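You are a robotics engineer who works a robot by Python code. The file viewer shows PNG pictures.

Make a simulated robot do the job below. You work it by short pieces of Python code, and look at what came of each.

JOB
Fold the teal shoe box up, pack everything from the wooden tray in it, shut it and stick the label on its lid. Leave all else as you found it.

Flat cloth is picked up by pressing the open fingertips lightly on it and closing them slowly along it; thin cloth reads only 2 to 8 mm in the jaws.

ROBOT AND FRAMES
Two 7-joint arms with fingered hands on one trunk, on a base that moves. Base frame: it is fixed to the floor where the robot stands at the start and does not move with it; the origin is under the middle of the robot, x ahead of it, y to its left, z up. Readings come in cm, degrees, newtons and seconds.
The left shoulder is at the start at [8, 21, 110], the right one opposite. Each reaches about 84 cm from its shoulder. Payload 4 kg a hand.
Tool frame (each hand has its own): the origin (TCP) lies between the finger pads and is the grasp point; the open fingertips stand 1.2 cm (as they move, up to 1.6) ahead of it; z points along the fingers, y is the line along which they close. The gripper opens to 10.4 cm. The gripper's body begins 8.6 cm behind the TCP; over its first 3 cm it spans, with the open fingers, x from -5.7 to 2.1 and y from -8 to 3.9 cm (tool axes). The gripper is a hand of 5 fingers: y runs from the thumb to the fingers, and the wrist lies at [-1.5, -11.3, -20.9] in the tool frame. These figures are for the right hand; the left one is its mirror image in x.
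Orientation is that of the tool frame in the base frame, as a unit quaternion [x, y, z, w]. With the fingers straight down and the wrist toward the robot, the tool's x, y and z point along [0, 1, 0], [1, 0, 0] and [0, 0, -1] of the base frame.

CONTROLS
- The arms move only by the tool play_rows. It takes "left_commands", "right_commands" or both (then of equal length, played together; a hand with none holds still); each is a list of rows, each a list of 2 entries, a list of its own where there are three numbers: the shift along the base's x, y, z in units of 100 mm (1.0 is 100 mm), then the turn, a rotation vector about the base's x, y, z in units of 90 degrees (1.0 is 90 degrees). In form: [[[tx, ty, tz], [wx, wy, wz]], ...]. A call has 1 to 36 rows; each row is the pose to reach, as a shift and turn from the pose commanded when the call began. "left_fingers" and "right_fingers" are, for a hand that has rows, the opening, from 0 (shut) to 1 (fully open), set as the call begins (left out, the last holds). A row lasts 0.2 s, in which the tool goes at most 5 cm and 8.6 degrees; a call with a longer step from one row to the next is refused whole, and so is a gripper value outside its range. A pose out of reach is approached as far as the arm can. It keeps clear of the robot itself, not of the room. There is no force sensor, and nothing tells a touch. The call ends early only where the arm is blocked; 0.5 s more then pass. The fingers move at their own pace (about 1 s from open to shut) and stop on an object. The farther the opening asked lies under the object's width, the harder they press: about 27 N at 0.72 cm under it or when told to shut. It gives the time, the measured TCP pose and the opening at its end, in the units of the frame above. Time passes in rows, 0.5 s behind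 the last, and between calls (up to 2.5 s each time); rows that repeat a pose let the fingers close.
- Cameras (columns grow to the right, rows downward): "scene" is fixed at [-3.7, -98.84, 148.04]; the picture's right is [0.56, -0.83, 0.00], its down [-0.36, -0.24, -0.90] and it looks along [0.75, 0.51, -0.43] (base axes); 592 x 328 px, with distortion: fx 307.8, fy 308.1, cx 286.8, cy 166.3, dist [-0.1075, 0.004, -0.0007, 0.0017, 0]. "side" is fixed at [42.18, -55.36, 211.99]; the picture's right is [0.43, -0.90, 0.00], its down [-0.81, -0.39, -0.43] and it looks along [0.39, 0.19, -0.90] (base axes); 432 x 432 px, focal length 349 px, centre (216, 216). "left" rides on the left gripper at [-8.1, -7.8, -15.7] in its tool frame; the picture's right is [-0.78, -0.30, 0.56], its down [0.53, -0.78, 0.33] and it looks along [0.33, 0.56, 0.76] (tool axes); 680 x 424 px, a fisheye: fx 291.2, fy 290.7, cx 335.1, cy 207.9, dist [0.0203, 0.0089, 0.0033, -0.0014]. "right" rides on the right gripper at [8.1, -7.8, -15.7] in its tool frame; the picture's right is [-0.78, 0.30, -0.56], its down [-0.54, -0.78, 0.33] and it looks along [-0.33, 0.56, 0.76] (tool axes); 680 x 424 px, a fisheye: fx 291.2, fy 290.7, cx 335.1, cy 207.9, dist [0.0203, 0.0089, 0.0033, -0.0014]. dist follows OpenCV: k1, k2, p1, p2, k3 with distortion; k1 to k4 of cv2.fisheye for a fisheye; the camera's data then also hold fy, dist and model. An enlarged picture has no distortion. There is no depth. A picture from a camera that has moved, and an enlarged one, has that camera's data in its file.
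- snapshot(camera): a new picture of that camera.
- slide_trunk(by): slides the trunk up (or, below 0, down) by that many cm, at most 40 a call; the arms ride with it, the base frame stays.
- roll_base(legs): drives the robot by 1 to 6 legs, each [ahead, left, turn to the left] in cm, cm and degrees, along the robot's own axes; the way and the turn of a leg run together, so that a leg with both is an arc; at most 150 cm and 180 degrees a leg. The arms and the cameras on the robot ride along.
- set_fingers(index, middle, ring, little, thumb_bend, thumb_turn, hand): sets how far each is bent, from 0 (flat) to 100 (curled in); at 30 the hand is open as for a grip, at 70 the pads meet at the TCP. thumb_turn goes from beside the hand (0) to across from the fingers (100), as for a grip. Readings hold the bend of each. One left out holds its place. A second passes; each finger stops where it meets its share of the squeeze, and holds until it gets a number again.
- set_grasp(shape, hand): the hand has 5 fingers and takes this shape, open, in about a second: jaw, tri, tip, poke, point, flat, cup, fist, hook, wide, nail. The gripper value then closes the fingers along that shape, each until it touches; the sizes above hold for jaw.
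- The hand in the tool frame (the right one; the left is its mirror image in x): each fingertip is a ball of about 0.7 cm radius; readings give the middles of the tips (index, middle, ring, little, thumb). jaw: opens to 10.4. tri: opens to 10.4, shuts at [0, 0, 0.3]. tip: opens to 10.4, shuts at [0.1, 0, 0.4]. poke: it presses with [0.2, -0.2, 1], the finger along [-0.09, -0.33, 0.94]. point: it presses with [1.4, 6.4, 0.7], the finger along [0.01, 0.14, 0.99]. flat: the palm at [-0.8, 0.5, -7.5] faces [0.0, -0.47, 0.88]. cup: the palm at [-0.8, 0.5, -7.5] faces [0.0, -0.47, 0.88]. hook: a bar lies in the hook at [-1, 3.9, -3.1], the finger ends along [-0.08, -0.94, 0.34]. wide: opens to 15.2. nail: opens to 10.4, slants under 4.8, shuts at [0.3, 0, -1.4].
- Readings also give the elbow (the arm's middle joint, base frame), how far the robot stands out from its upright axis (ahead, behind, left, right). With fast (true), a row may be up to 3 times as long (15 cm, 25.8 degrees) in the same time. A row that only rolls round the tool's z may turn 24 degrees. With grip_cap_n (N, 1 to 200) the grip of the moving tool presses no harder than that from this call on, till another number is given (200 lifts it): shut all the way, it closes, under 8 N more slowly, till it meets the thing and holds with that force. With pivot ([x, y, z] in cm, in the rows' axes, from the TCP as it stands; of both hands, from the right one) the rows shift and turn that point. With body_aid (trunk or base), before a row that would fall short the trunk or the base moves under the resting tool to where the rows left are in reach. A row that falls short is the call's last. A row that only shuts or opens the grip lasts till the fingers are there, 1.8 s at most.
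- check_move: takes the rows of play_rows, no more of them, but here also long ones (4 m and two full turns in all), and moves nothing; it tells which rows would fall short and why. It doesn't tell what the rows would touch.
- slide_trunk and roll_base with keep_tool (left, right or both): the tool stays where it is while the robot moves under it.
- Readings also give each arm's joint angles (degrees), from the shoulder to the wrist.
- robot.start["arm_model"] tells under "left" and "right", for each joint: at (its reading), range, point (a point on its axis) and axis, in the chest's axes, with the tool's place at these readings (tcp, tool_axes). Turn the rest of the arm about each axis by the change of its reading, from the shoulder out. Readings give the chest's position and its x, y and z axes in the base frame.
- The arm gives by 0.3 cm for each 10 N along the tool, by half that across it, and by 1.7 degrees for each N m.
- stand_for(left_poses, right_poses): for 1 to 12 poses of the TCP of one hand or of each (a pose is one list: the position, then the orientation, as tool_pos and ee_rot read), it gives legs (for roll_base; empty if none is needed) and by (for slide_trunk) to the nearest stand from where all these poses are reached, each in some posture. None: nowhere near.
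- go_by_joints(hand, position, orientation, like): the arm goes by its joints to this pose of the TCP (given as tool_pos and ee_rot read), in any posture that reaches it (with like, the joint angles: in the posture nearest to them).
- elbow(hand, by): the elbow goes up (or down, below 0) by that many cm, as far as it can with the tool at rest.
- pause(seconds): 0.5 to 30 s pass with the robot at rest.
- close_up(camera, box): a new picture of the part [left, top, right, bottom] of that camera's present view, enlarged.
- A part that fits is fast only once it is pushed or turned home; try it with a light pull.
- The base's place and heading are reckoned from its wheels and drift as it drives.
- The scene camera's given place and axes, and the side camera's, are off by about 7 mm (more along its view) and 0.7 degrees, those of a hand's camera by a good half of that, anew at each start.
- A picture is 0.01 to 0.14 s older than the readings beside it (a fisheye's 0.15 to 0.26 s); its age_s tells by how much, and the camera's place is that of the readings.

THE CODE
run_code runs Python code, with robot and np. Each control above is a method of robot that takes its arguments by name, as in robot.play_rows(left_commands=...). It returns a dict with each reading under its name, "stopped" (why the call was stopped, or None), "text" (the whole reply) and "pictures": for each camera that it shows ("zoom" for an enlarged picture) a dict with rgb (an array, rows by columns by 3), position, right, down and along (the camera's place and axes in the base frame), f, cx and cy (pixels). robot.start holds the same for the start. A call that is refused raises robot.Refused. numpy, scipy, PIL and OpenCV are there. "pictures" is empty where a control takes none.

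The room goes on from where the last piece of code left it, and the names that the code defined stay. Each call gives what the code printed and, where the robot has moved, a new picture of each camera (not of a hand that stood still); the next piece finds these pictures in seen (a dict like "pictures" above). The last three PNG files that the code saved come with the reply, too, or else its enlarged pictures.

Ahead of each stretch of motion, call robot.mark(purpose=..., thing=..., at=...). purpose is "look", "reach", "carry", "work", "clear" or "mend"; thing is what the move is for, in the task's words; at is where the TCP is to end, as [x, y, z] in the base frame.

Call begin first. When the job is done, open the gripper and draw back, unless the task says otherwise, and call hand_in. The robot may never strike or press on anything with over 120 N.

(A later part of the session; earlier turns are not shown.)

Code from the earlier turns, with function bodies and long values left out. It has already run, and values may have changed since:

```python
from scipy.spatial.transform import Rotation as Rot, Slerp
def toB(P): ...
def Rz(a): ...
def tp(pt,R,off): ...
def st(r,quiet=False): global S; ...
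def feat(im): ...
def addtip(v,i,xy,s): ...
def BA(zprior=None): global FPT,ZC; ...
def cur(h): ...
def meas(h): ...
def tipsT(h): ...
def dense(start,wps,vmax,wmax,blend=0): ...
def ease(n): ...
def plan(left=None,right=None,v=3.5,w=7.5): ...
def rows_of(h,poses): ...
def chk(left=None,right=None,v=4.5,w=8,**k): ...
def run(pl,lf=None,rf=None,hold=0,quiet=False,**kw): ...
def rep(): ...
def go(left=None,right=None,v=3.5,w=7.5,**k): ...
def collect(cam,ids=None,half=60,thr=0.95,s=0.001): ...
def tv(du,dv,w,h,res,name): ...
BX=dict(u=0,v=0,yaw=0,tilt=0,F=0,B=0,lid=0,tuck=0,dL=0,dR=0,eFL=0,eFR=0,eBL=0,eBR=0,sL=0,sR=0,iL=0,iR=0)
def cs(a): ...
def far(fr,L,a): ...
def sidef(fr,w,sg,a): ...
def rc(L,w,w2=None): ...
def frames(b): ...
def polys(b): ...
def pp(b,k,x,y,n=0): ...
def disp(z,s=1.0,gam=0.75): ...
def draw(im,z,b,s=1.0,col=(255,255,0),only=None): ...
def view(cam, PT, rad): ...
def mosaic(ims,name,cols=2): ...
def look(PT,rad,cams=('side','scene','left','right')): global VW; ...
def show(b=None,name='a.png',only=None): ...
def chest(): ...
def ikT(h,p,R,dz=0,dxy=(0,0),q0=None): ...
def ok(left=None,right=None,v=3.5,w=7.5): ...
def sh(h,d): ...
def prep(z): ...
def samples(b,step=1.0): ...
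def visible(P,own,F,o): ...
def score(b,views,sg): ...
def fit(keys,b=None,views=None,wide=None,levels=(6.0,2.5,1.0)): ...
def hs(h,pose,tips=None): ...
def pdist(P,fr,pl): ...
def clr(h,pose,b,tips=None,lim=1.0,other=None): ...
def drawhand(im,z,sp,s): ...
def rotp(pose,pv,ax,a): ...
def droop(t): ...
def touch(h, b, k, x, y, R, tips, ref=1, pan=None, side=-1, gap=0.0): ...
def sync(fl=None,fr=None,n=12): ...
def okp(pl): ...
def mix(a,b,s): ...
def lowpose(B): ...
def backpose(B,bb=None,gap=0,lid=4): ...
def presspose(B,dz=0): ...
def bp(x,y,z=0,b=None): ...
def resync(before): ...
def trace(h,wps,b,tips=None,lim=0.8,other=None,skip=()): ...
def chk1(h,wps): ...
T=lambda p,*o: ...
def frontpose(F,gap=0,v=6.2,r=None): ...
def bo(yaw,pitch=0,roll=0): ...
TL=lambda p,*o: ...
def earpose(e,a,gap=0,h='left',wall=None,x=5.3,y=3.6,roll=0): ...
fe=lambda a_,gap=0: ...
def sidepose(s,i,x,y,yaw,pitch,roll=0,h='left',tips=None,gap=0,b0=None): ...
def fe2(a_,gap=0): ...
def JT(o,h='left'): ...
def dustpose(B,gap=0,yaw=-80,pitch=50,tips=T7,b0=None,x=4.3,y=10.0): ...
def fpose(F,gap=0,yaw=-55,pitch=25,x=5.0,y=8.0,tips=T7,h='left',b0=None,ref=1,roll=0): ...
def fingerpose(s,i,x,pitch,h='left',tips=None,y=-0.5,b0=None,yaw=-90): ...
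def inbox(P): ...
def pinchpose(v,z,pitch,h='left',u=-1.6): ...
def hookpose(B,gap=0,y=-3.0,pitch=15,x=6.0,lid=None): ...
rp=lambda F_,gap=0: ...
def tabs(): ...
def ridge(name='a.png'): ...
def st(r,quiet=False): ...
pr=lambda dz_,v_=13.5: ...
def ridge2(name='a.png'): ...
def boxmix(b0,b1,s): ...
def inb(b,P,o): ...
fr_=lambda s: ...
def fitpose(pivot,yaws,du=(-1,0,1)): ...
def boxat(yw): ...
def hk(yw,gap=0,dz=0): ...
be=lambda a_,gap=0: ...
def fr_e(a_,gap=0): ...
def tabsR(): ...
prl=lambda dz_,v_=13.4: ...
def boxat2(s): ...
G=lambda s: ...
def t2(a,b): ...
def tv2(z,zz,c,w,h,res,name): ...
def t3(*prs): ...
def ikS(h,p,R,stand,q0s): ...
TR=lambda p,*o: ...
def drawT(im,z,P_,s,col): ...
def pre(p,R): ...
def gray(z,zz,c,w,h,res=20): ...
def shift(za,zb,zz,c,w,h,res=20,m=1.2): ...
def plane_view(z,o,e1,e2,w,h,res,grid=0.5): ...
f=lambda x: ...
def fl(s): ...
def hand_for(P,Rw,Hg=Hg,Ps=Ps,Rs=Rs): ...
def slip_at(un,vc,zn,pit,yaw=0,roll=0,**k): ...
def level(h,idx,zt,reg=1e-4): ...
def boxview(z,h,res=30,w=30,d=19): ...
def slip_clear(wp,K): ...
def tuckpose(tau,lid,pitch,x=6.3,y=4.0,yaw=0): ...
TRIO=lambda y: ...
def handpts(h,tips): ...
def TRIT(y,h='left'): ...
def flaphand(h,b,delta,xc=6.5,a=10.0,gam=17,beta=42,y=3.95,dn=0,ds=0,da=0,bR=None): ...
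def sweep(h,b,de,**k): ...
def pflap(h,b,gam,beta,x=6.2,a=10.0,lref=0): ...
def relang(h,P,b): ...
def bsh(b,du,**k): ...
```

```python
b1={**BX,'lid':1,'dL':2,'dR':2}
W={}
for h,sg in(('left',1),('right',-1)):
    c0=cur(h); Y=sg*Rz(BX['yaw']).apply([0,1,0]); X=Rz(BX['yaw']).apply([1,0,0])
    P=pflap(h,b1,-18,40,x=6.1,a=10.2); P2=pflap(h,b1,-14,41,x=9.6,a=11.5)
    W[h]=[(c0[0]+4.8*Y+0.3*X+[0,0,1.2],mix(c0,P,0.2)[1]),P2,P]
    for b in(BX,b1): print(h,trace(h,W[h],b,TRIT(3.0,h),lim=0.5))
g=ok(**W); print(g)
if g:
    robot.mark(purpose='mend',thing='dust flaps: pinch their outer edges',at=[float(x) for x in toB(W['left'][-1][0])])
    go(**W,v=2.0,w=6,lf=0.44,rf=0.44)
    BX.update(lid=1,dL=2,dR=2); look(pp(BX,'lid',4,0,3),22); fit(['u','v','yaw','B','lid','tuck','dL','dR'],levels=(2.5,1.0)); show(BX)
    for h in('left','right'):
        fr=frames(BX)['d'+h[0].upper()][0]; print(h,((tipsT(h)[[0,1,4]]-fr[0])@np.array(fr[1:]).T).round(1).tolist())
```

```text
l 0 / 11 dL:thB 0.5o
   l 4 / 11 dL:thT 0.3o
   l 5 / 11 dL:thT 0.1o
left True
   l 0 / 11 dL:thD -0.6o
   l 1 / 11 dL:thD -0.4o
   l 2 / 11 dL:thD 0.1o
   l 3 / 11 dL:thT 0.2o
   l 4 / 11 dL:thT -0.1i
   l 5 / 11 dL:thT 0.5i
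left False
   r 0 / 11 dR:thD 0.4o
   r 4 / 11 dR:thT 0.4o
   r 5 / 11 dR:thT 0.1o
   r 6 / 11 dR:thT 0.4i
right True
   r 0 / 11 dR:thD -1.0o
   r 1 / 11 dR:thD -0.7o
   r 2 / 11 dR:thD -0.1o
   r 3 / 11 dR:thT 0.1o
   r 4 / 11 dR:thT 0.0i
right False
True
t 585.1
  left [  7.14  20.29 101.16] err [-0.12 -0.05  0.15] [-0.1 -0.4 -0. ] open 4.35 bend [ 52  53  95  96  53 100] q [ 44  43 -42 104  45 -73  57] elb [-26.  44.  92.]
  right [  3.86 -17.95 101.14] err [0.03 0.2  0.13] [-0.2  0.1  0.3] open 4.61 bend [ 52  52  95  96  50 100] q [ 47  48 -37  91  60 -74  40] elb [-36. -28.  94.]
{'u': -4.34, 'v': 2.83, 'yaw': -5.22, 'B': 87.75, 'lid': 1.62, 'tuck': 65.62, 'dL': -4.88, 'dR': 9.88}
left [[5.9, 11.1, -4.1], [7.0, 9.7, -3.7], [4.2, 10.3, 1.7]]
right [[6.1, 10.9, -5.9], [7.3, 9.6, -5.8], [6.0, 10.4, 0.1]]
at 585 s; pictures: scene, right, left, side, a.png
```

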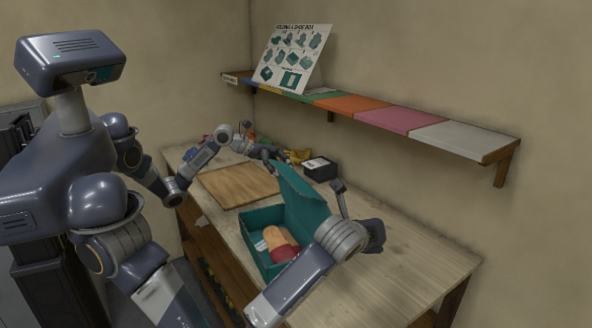

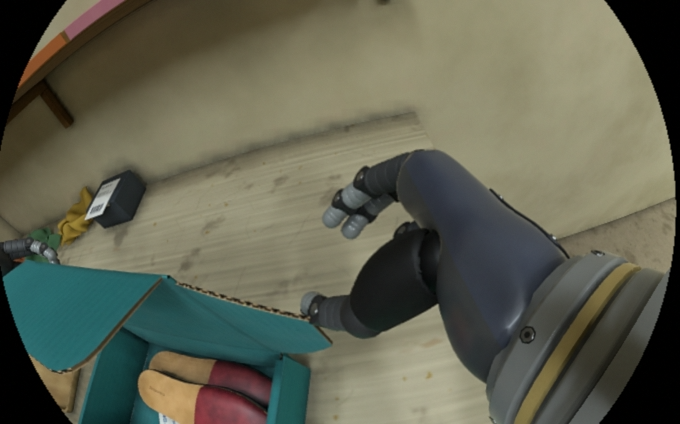

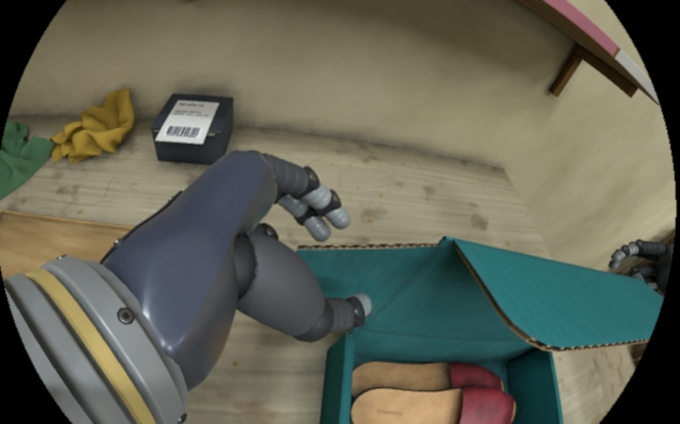

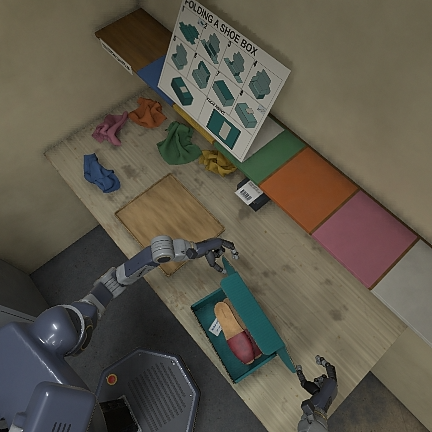

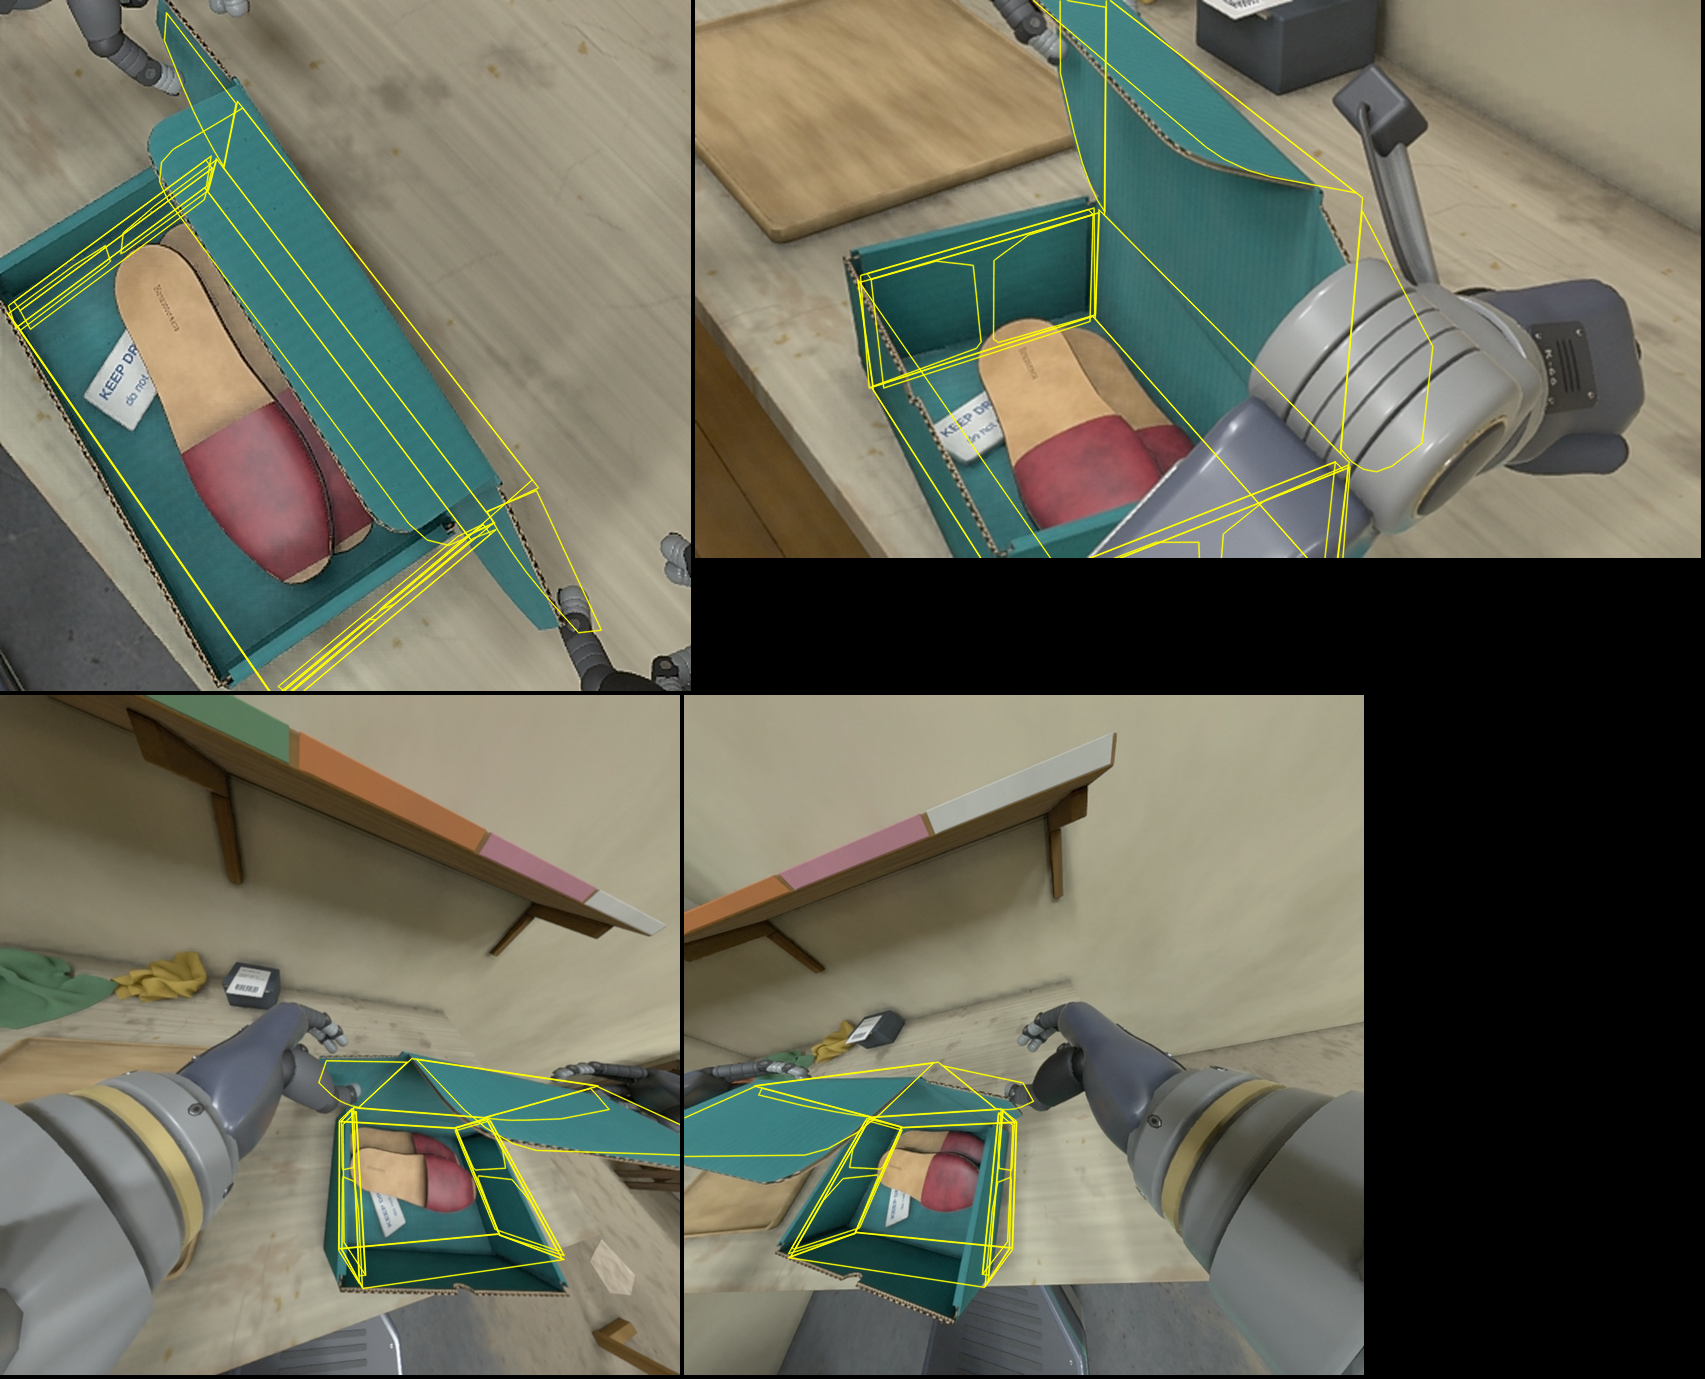

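```python
BX.update(u=-4.7,v=4.6,yaw=-11,B=85.25,lid=2,tuck=67.6,dL=1,dR=8); look(pp(BX,'lid',3,0,4),23)
fitpose([0,0,0],[-14,-13,-12,-11,-10,-9]); fit(['u','v','yaw','F','lid','tuck','dL','dR'],wide={'lid':(-5,20),'dL':(-5,30),'dR':(0,30)},levels=(2.5,1.0)); show(BX)
def flaptips():
    for h in('left','right'):
        fr=frames(BX)['d'+h[0].upper()][0]; print(h,((tipsT(h)[[0,1,4]]-fr[0])@np.array(fr[1:]).T).round(1).tolist())
flaptips(); print([bp(-7.9,s*14.1).round(1) for s in(1,-1)])
```

```text
{'u': -5.12, 'v': 4.86, 'yaw': -9.91}
{'u': -5.0, 'v': 4.8, 'yaw': -9.87, 'F': 87.0, 'lid': 3.62, 'tuck': 65.22, 'dL': 2.88, 'dR': 7.12}
left [[4.6, 11.2, -3.8], [5.7, 9.7, -3.5], [3.1, 10.3, 2.1]]
right [[6.8, 11.0, -7.8], [8.0, 9.7, -7.8], [6.9, 10.4, -1.7]]
[array([-10.4,  20. ,  82. ]), array([-15.2,  -7.7,  82. ])]
at 585 s; pictures: a.png
```

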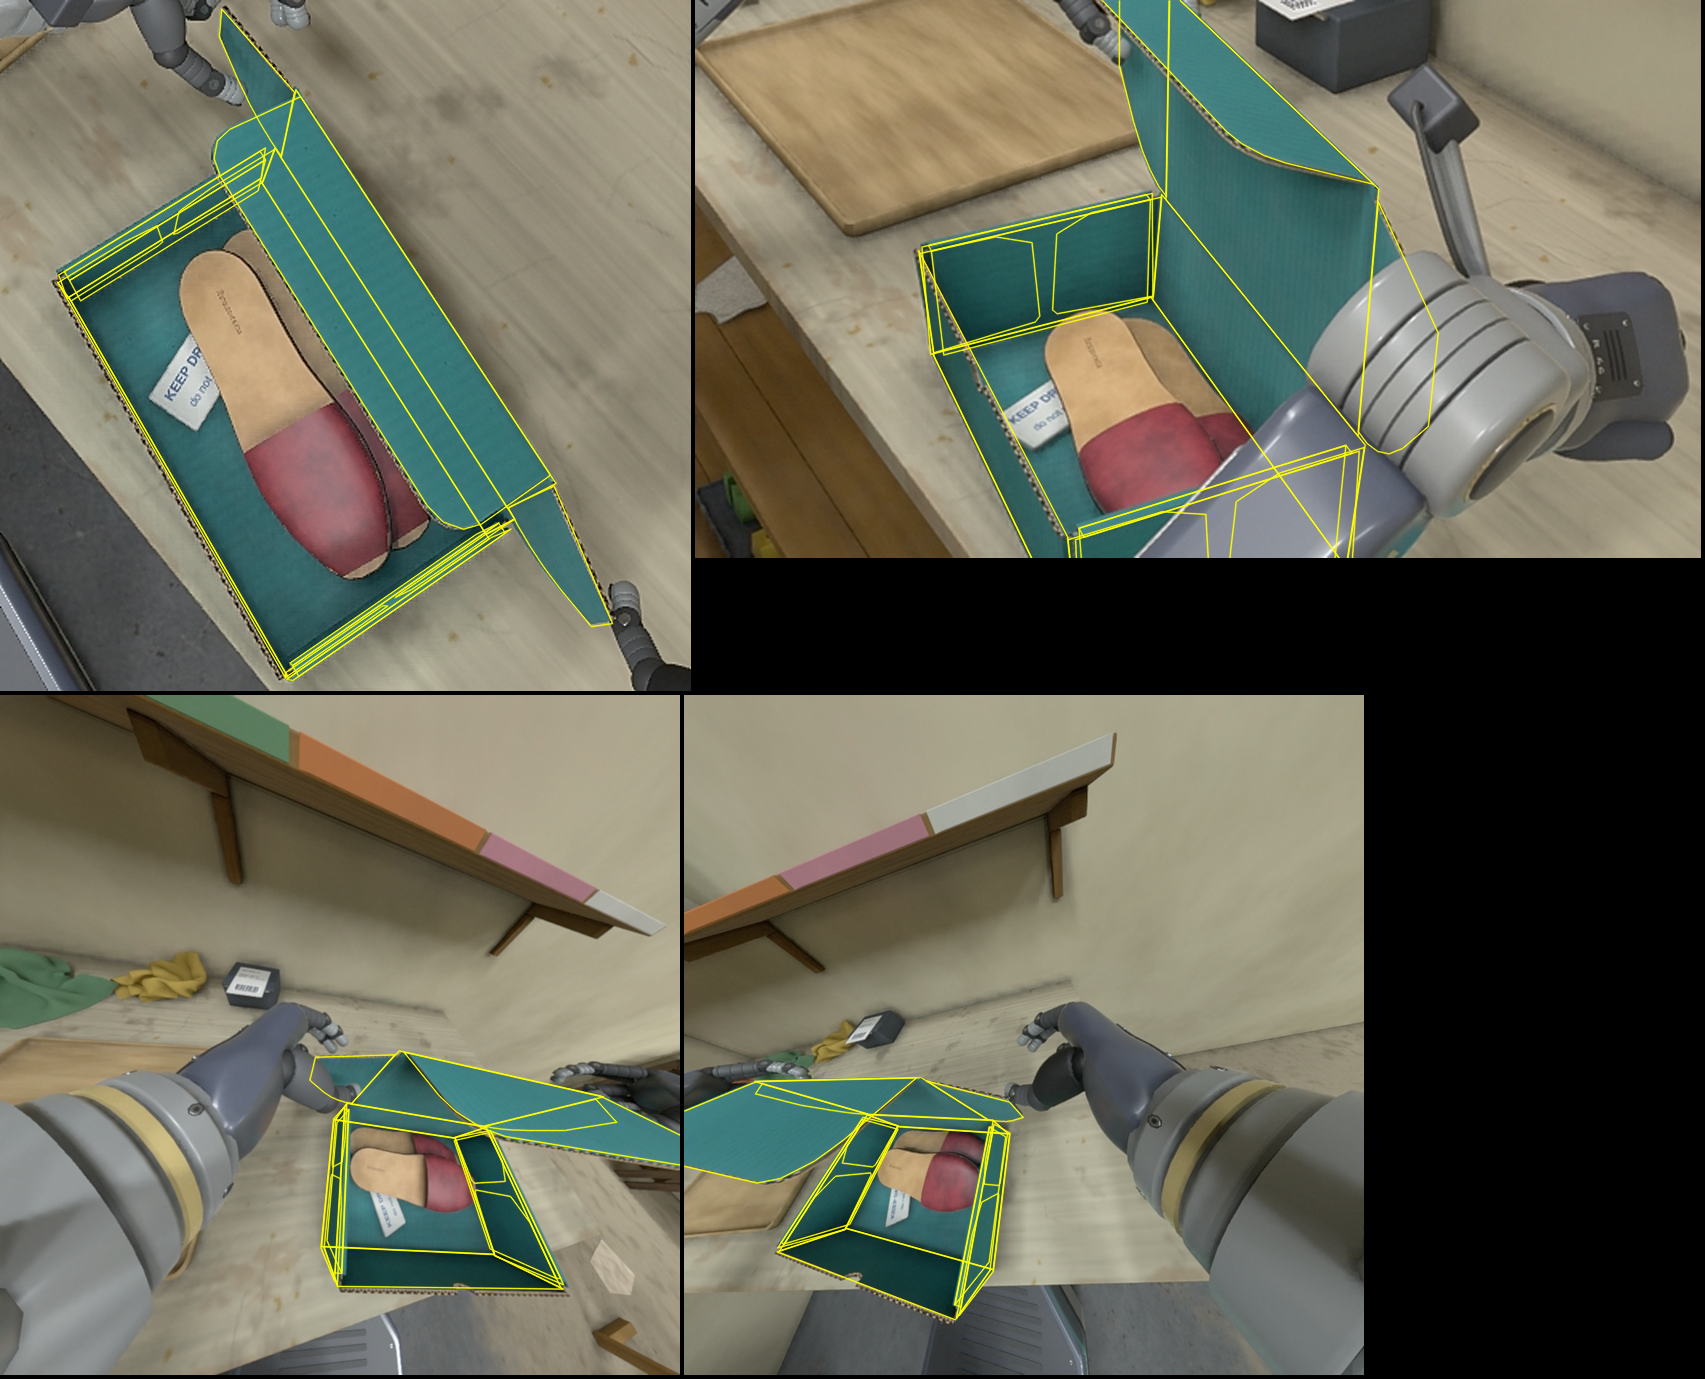

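```python
b1={**BX,'lid':1.5,'dL':2,'dR':3}
Y=Rz(BX['yaw']).apply([0,1,0]); X=Rz(BX['yaw']).apply([1,0,0]); c0=cur('right')
PR=pflap('right',b1,-18,40,x=6.1,a=10.2); PLf=pflap('left',b1,-18,40,x=6.1,a=10.2)
wr=[(c0[0]-1.5*Y+0.7*X+[0,0,0.6],c0[1]),(c0[0]-4.6*Y+0.5*X+[0,0,1.5],c0[1]),pflap('right',b1,-16,40,x=11.2,a=11.6),PR]
res=[trace('right',wr,b,TRIT(3.0,'right'),lim=1.0) for b in(BX,b1)]+[trace('left',[PLf],b1,TRIT(3.0),lim=1.0)]; print(res,ok(left=[PLf],right=wr))
```

```text
r 0 / 10 dR:thD 0.7o
   r 0 / 10 dR:thD -0.0o
[True, False, True] True
at 585 s; pictures: scene, side
```

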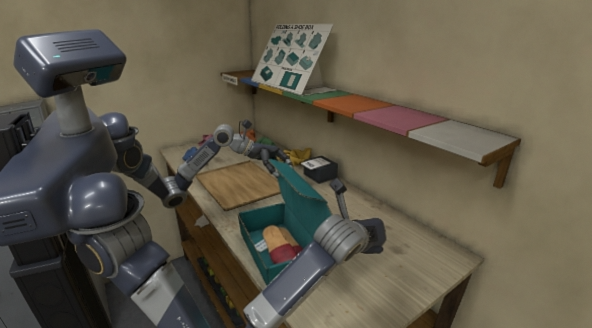

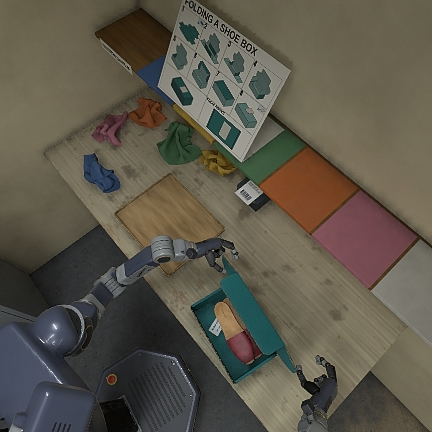

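```python
robot.mark(purpose='mend',thing='dust flaps: pinch their outer edges',at=[float(x) for x in toB(PR[0])])
go(left=[PLf],right=wr,v=1.7,w=6)
BX.update(lid=1.5,dL=2,dR=3); look(pp(BX,'lid',3,0,4),23); fit(['u','v','yaw','lid','tuck','dL','dR'],levels=(2.5,1.0)); show(BX); flaptips()
```

```text
t 587.9
  left [  7.13  22.28 101.04] err [ 0.06 -0.03  0.03] [-0.2 -0.1  0.2] open 4.35 bend [ 52  53  95  96  53 100] q [ 47  44 -40 101  54 -74  48] elb [-27.  45.  93.]
  right [  0.34 -15.69 101.05] err [-0.    0.05  0.03] [-0.1  0.2  0.3] open 4.53 bend [ 52  52  95  96  52 100] q [ 49  42 -39 104  52 -77  49] elb [-38. -26.  92.]
{'u': -5.08, 'v': 4.81, 'yaw': -9.91, 'lid': 2.12, 'tuck': 64.97, 'dL': 2.38, 'dR': 2.75}
left [[6.3, 11.1, -3.2], [7.5, 9.6, -3.1], [5.3, 10.1, 2.7]]
right [[6.2, 10.9, -3.1], [7.3, 9.6, -3.0], [5.3, 10.1, 2.9]]
at 588 s; pictures: scene, right, left, side, a.png
```

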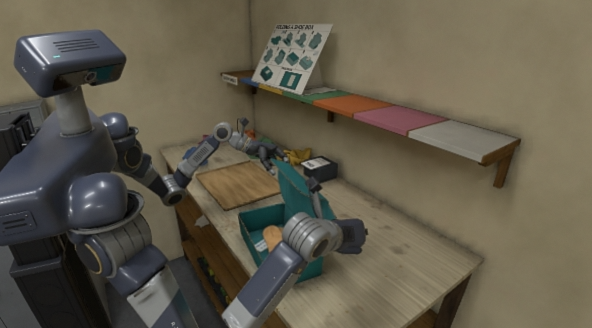

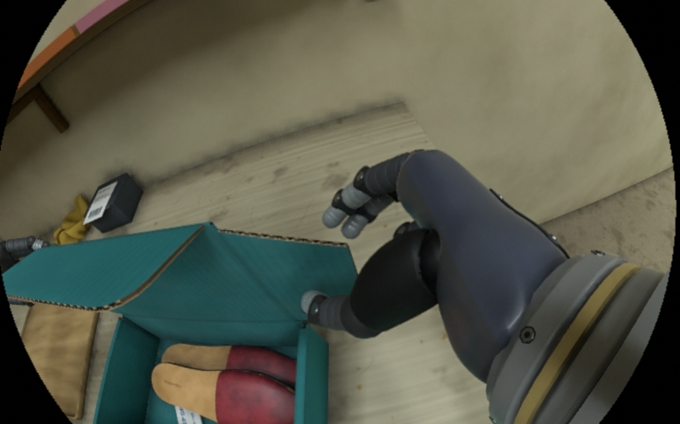

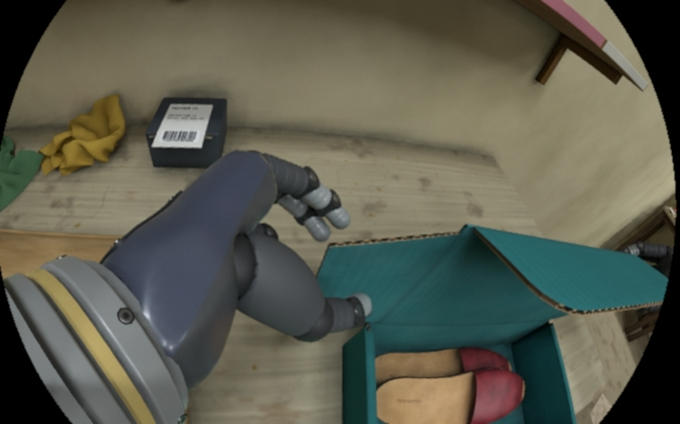

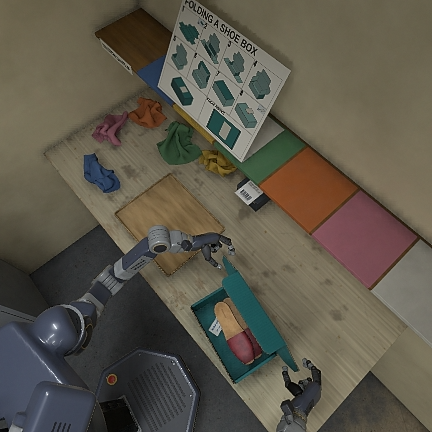

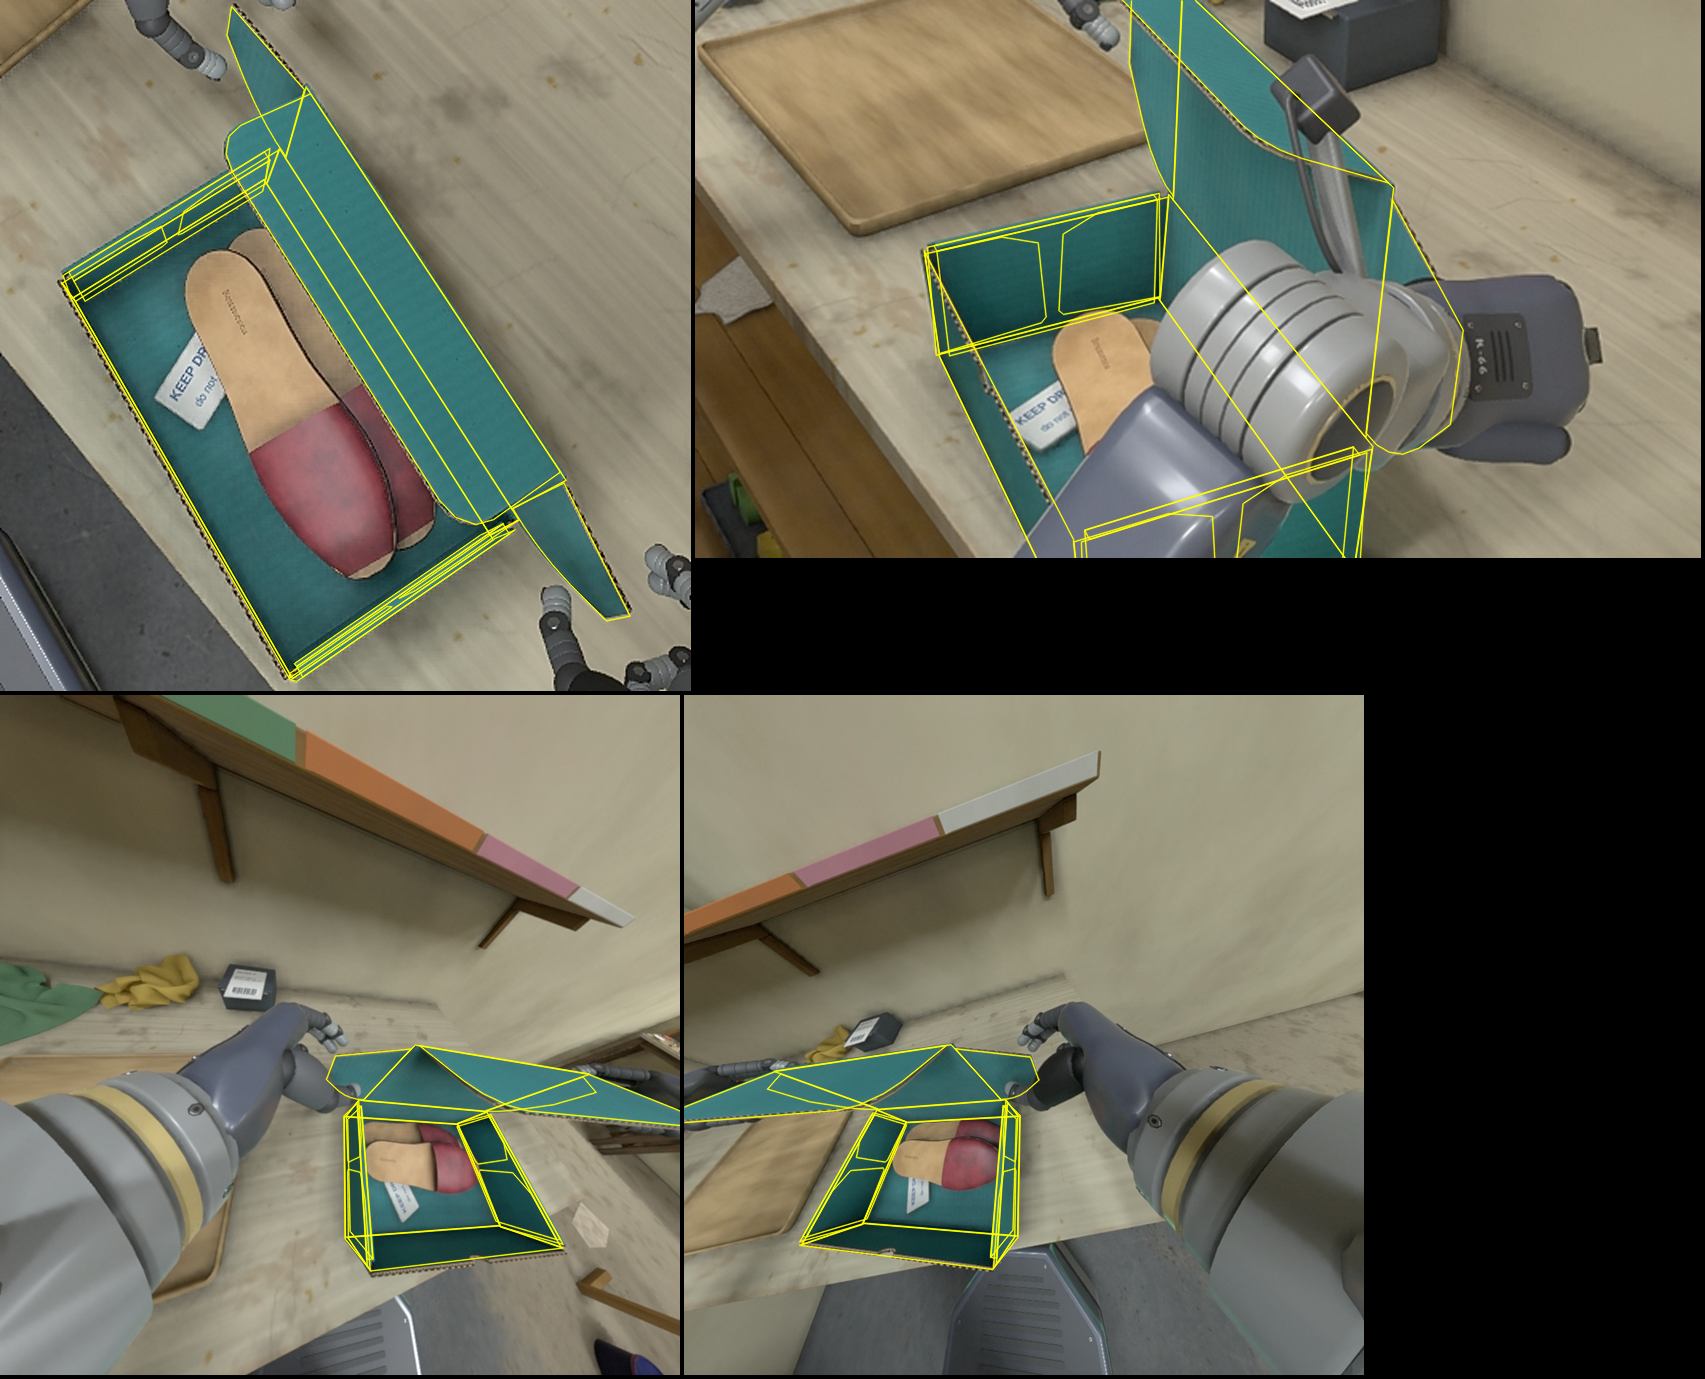

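```python
bs=dict(BX); H=('left','right')
P0={h:pflap(h,bs,-18,40,x=5.9,a=10.2) for h in H}
robot.mark(purpose='work',thing='dust flaps: fold both inward',at=[float(x) for x in toB(pflap('left',{**bs,'dL':45},-40,40)[0])])
run({h:[P0[h]] for h in H},lf=0.0,rf=0.0,grip_cap_n=24,hold=4,quiet=True); print(S['left_opening'],S['right_opening'])
def stage(keys,b,x=5.75,a=10.2):
    W={h:[] for h in H}
    for de,la,g,lref,du,yw in keys:
        bb=bsh(b,du,lid=la,dL=de,dR=de); bb['yaw']=yw
        for h in H: W[h].append(pflap(h,bb,g,40,x=x,a=a,lref=lref))
    return W,bb
W,bb=stage([(15,2,-27,0,0.1,-9.9),(30,2,-34,0,0.6,-9.7),(45,2,-40,0,1.5,-9.3)],bs)
if ok(**W):
    go(**W,v=0.9,w=4); BX.update(bb)
    look(pp(BX,'lid',3,0,4),22); fitpose([0,0,0],[-10.3,-9.3,-8.3],du=(-1.5,0,1.5)); fit(['u','v','yaw','lid','tuck','dL','dR'],wide={'lid':(-8,20),'dL':(10,70),'dR':(10,70)},levels=(2.5,1.0)); show(BX); flaptips()
```

```text
0.0 0.0
t 592.0
  left [  4.    21.07 101.27] err [0.02 0.29 0.07] [-0.1 -0.1  0.9] open 0.0 bend [ 68  71 100 100  70 100] q [ 42  36 -46 120  19 -82  79] elb [-29.  42.  90.]
  right [ -1.5  -13.35 101.38] err [ 0.09 -0.1   0.18] [-0.1  0.2 -0.8] open 0.0 bend [ 70  71 100 100  69 100] q [ 43  35 -45 121  18 -84  79] elb [-38. -24.  90.]
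{'u': -3.93, 'v': 3.88, 'yaw': -7.78}
{'u': -4.08, 'v': 3.82, 'yaw': -6.94, 'lid': 0.75, 'tuck': 67.22, 'dL': 35.5, 'dR': 54.62}
left [[5.1, 11.0, -0.6], [6.7, 9.3, -0.7], [5.9, 10.1, 0.5]]
right [[5.1, 10.9, -0.6], [6.4, 9.4, -0.7], [5.9, 10.3, 0.5]]
at 592 s; pictures: scene, right, left, side, a.png
```

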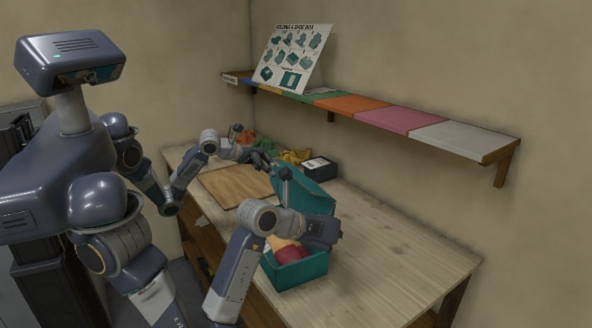

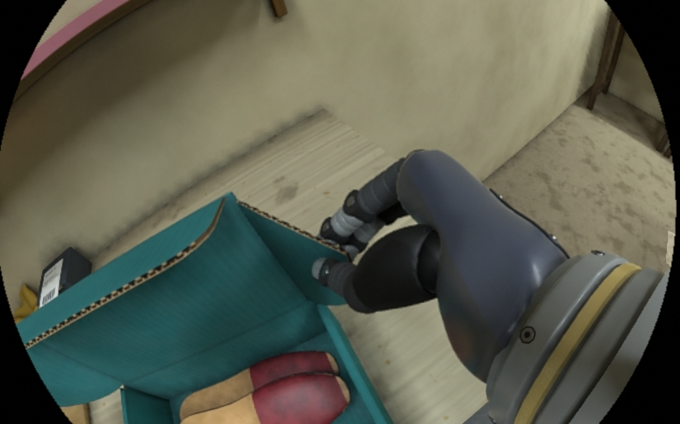

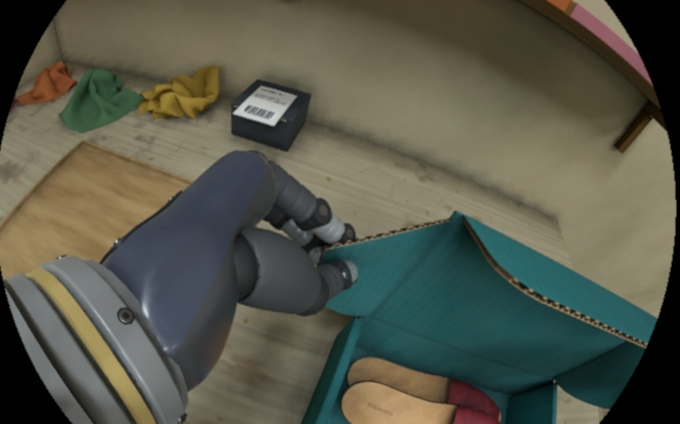

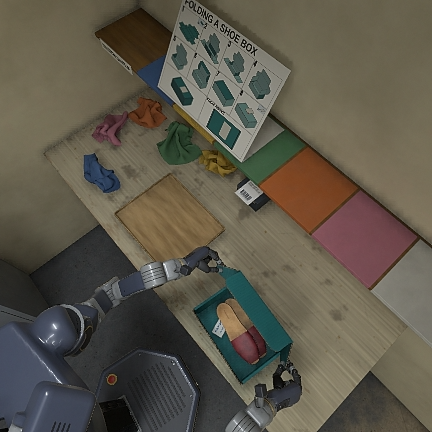

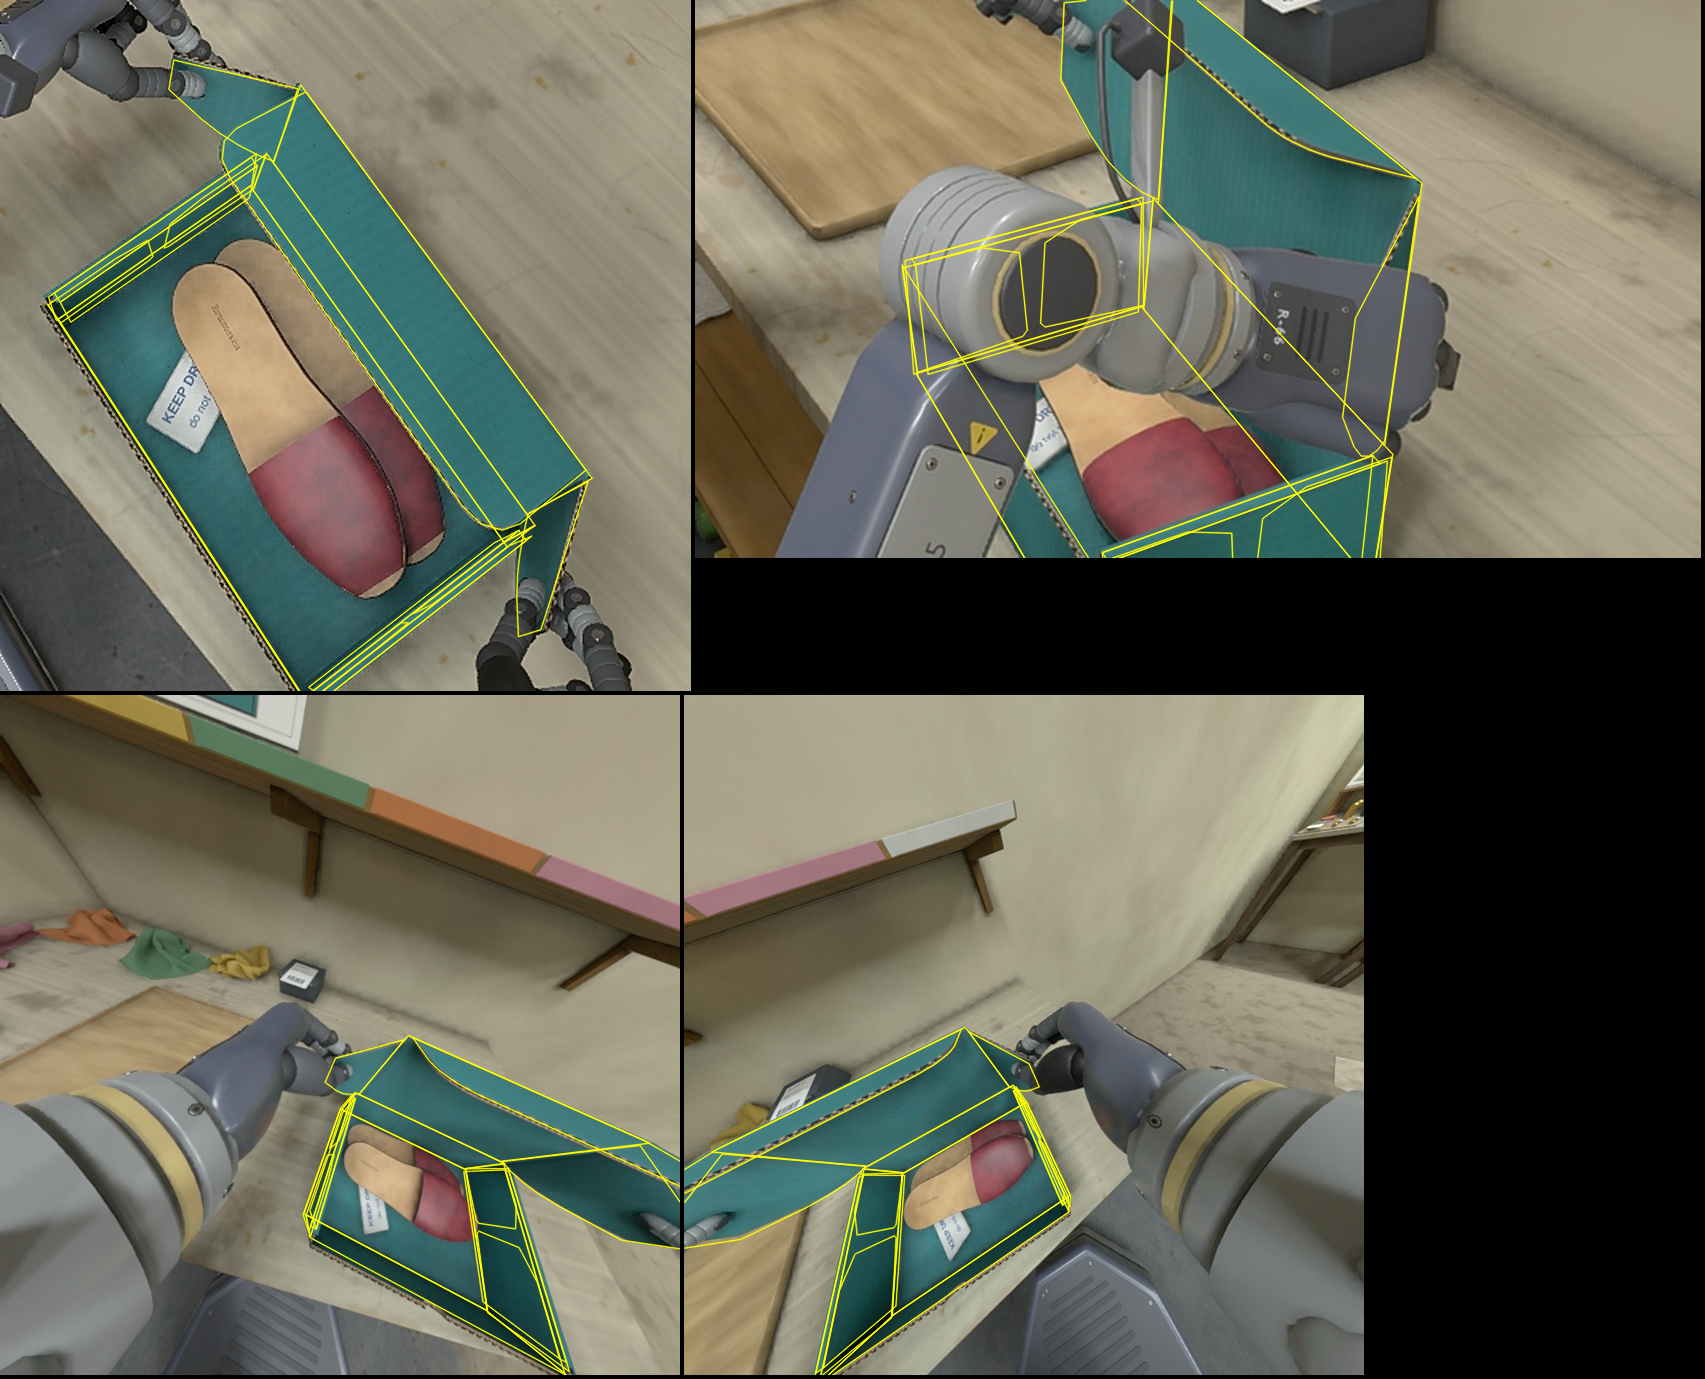

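```python
def stage2(keys,b,x=5.85,a=10.2):
    W={h:[] for h in H}
    for dl,dr,la,gl,gr,lref,du in keys:
        bb=bsh(b,du,lid=la,dL=dl,dR=dr)
        W['left'].append(pflap('left',bb,gl,40,x=x,a=a,lref=lref)); W['right'].append(pflap('right',bb,gr,40,x=x,a=a,lref=lref))
    return W,bb
W,bb=stage2([(50,55,1,-47,-43,0,0.5),(66,66,1,-52,-49,0,1.5),(82,80,1,-57,-55,0,2.5)],BX)
print([ (W[h][0][0]-cur(h)[0]).round(1) for h in H])
if ok(**W):
    robot.mark(purpose='work',thing='dust flaps: fold both inward',at=[float(x) for x in toB(W['left'][-1][0])])
    go(**W,v=0.9,w=4); BX.update(bb)
    look(pp(BX,'lid',3,0,4),21); fitpose([0,0,0],[BX['yaw']+d for d in(-2,-1,0,1,2)],du=(-1.2,0,1.2)); fit(['u','v','yaw','lid','tuck','dL','dR'],wide={'lid':(-8,20),'dL':(50,110),'dR':(50,110)},levels=(2.5,1.0)); show(BX); flaptips()
```

```text
[array([-1. , -0.8,  0.1]), array([0.3, 0.1, 0.1])]
t 594.0
  left [  3.34  17.39 101.66] err [0.01 0.44 0.29] [-0.1 -0.2  1.5] open 0.0 bend [ 65  72 100 100  70 100] q [  22   40  -51  118  -10 -100  106] elb [-24.  38.  91.]
  right [  0.1  -11.52 101.65] err [ 0.13 -0.6   0.28] [-0.3  0.2 -1.3] open 0.0 bend [ 69  71 100 100  69 100] q [ 30  39 -49 119  -2 -94  97] elb [-34. -22.  91.]
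{'u': -2.38, 'v': 3.59, 'yaw': -6.77}
{'u': -2.32, 'v': 3.62, 'yaw': -6.94, 'lid': -3.38, 'tuck': 69.72, 'dL': 100.75, 'dR': 94.0}
left [[4.7, 11.0, -2.3], [5.9, 9.4, -2.9], [6.1, 10.2, -1.6]]
right [[4.8, 10.8, -2.0], [5.6, 9.7, -2.5], [6.0, 10.4, -1.3]]
at 594 s; pictures: scene, right, left, side, a.png
```

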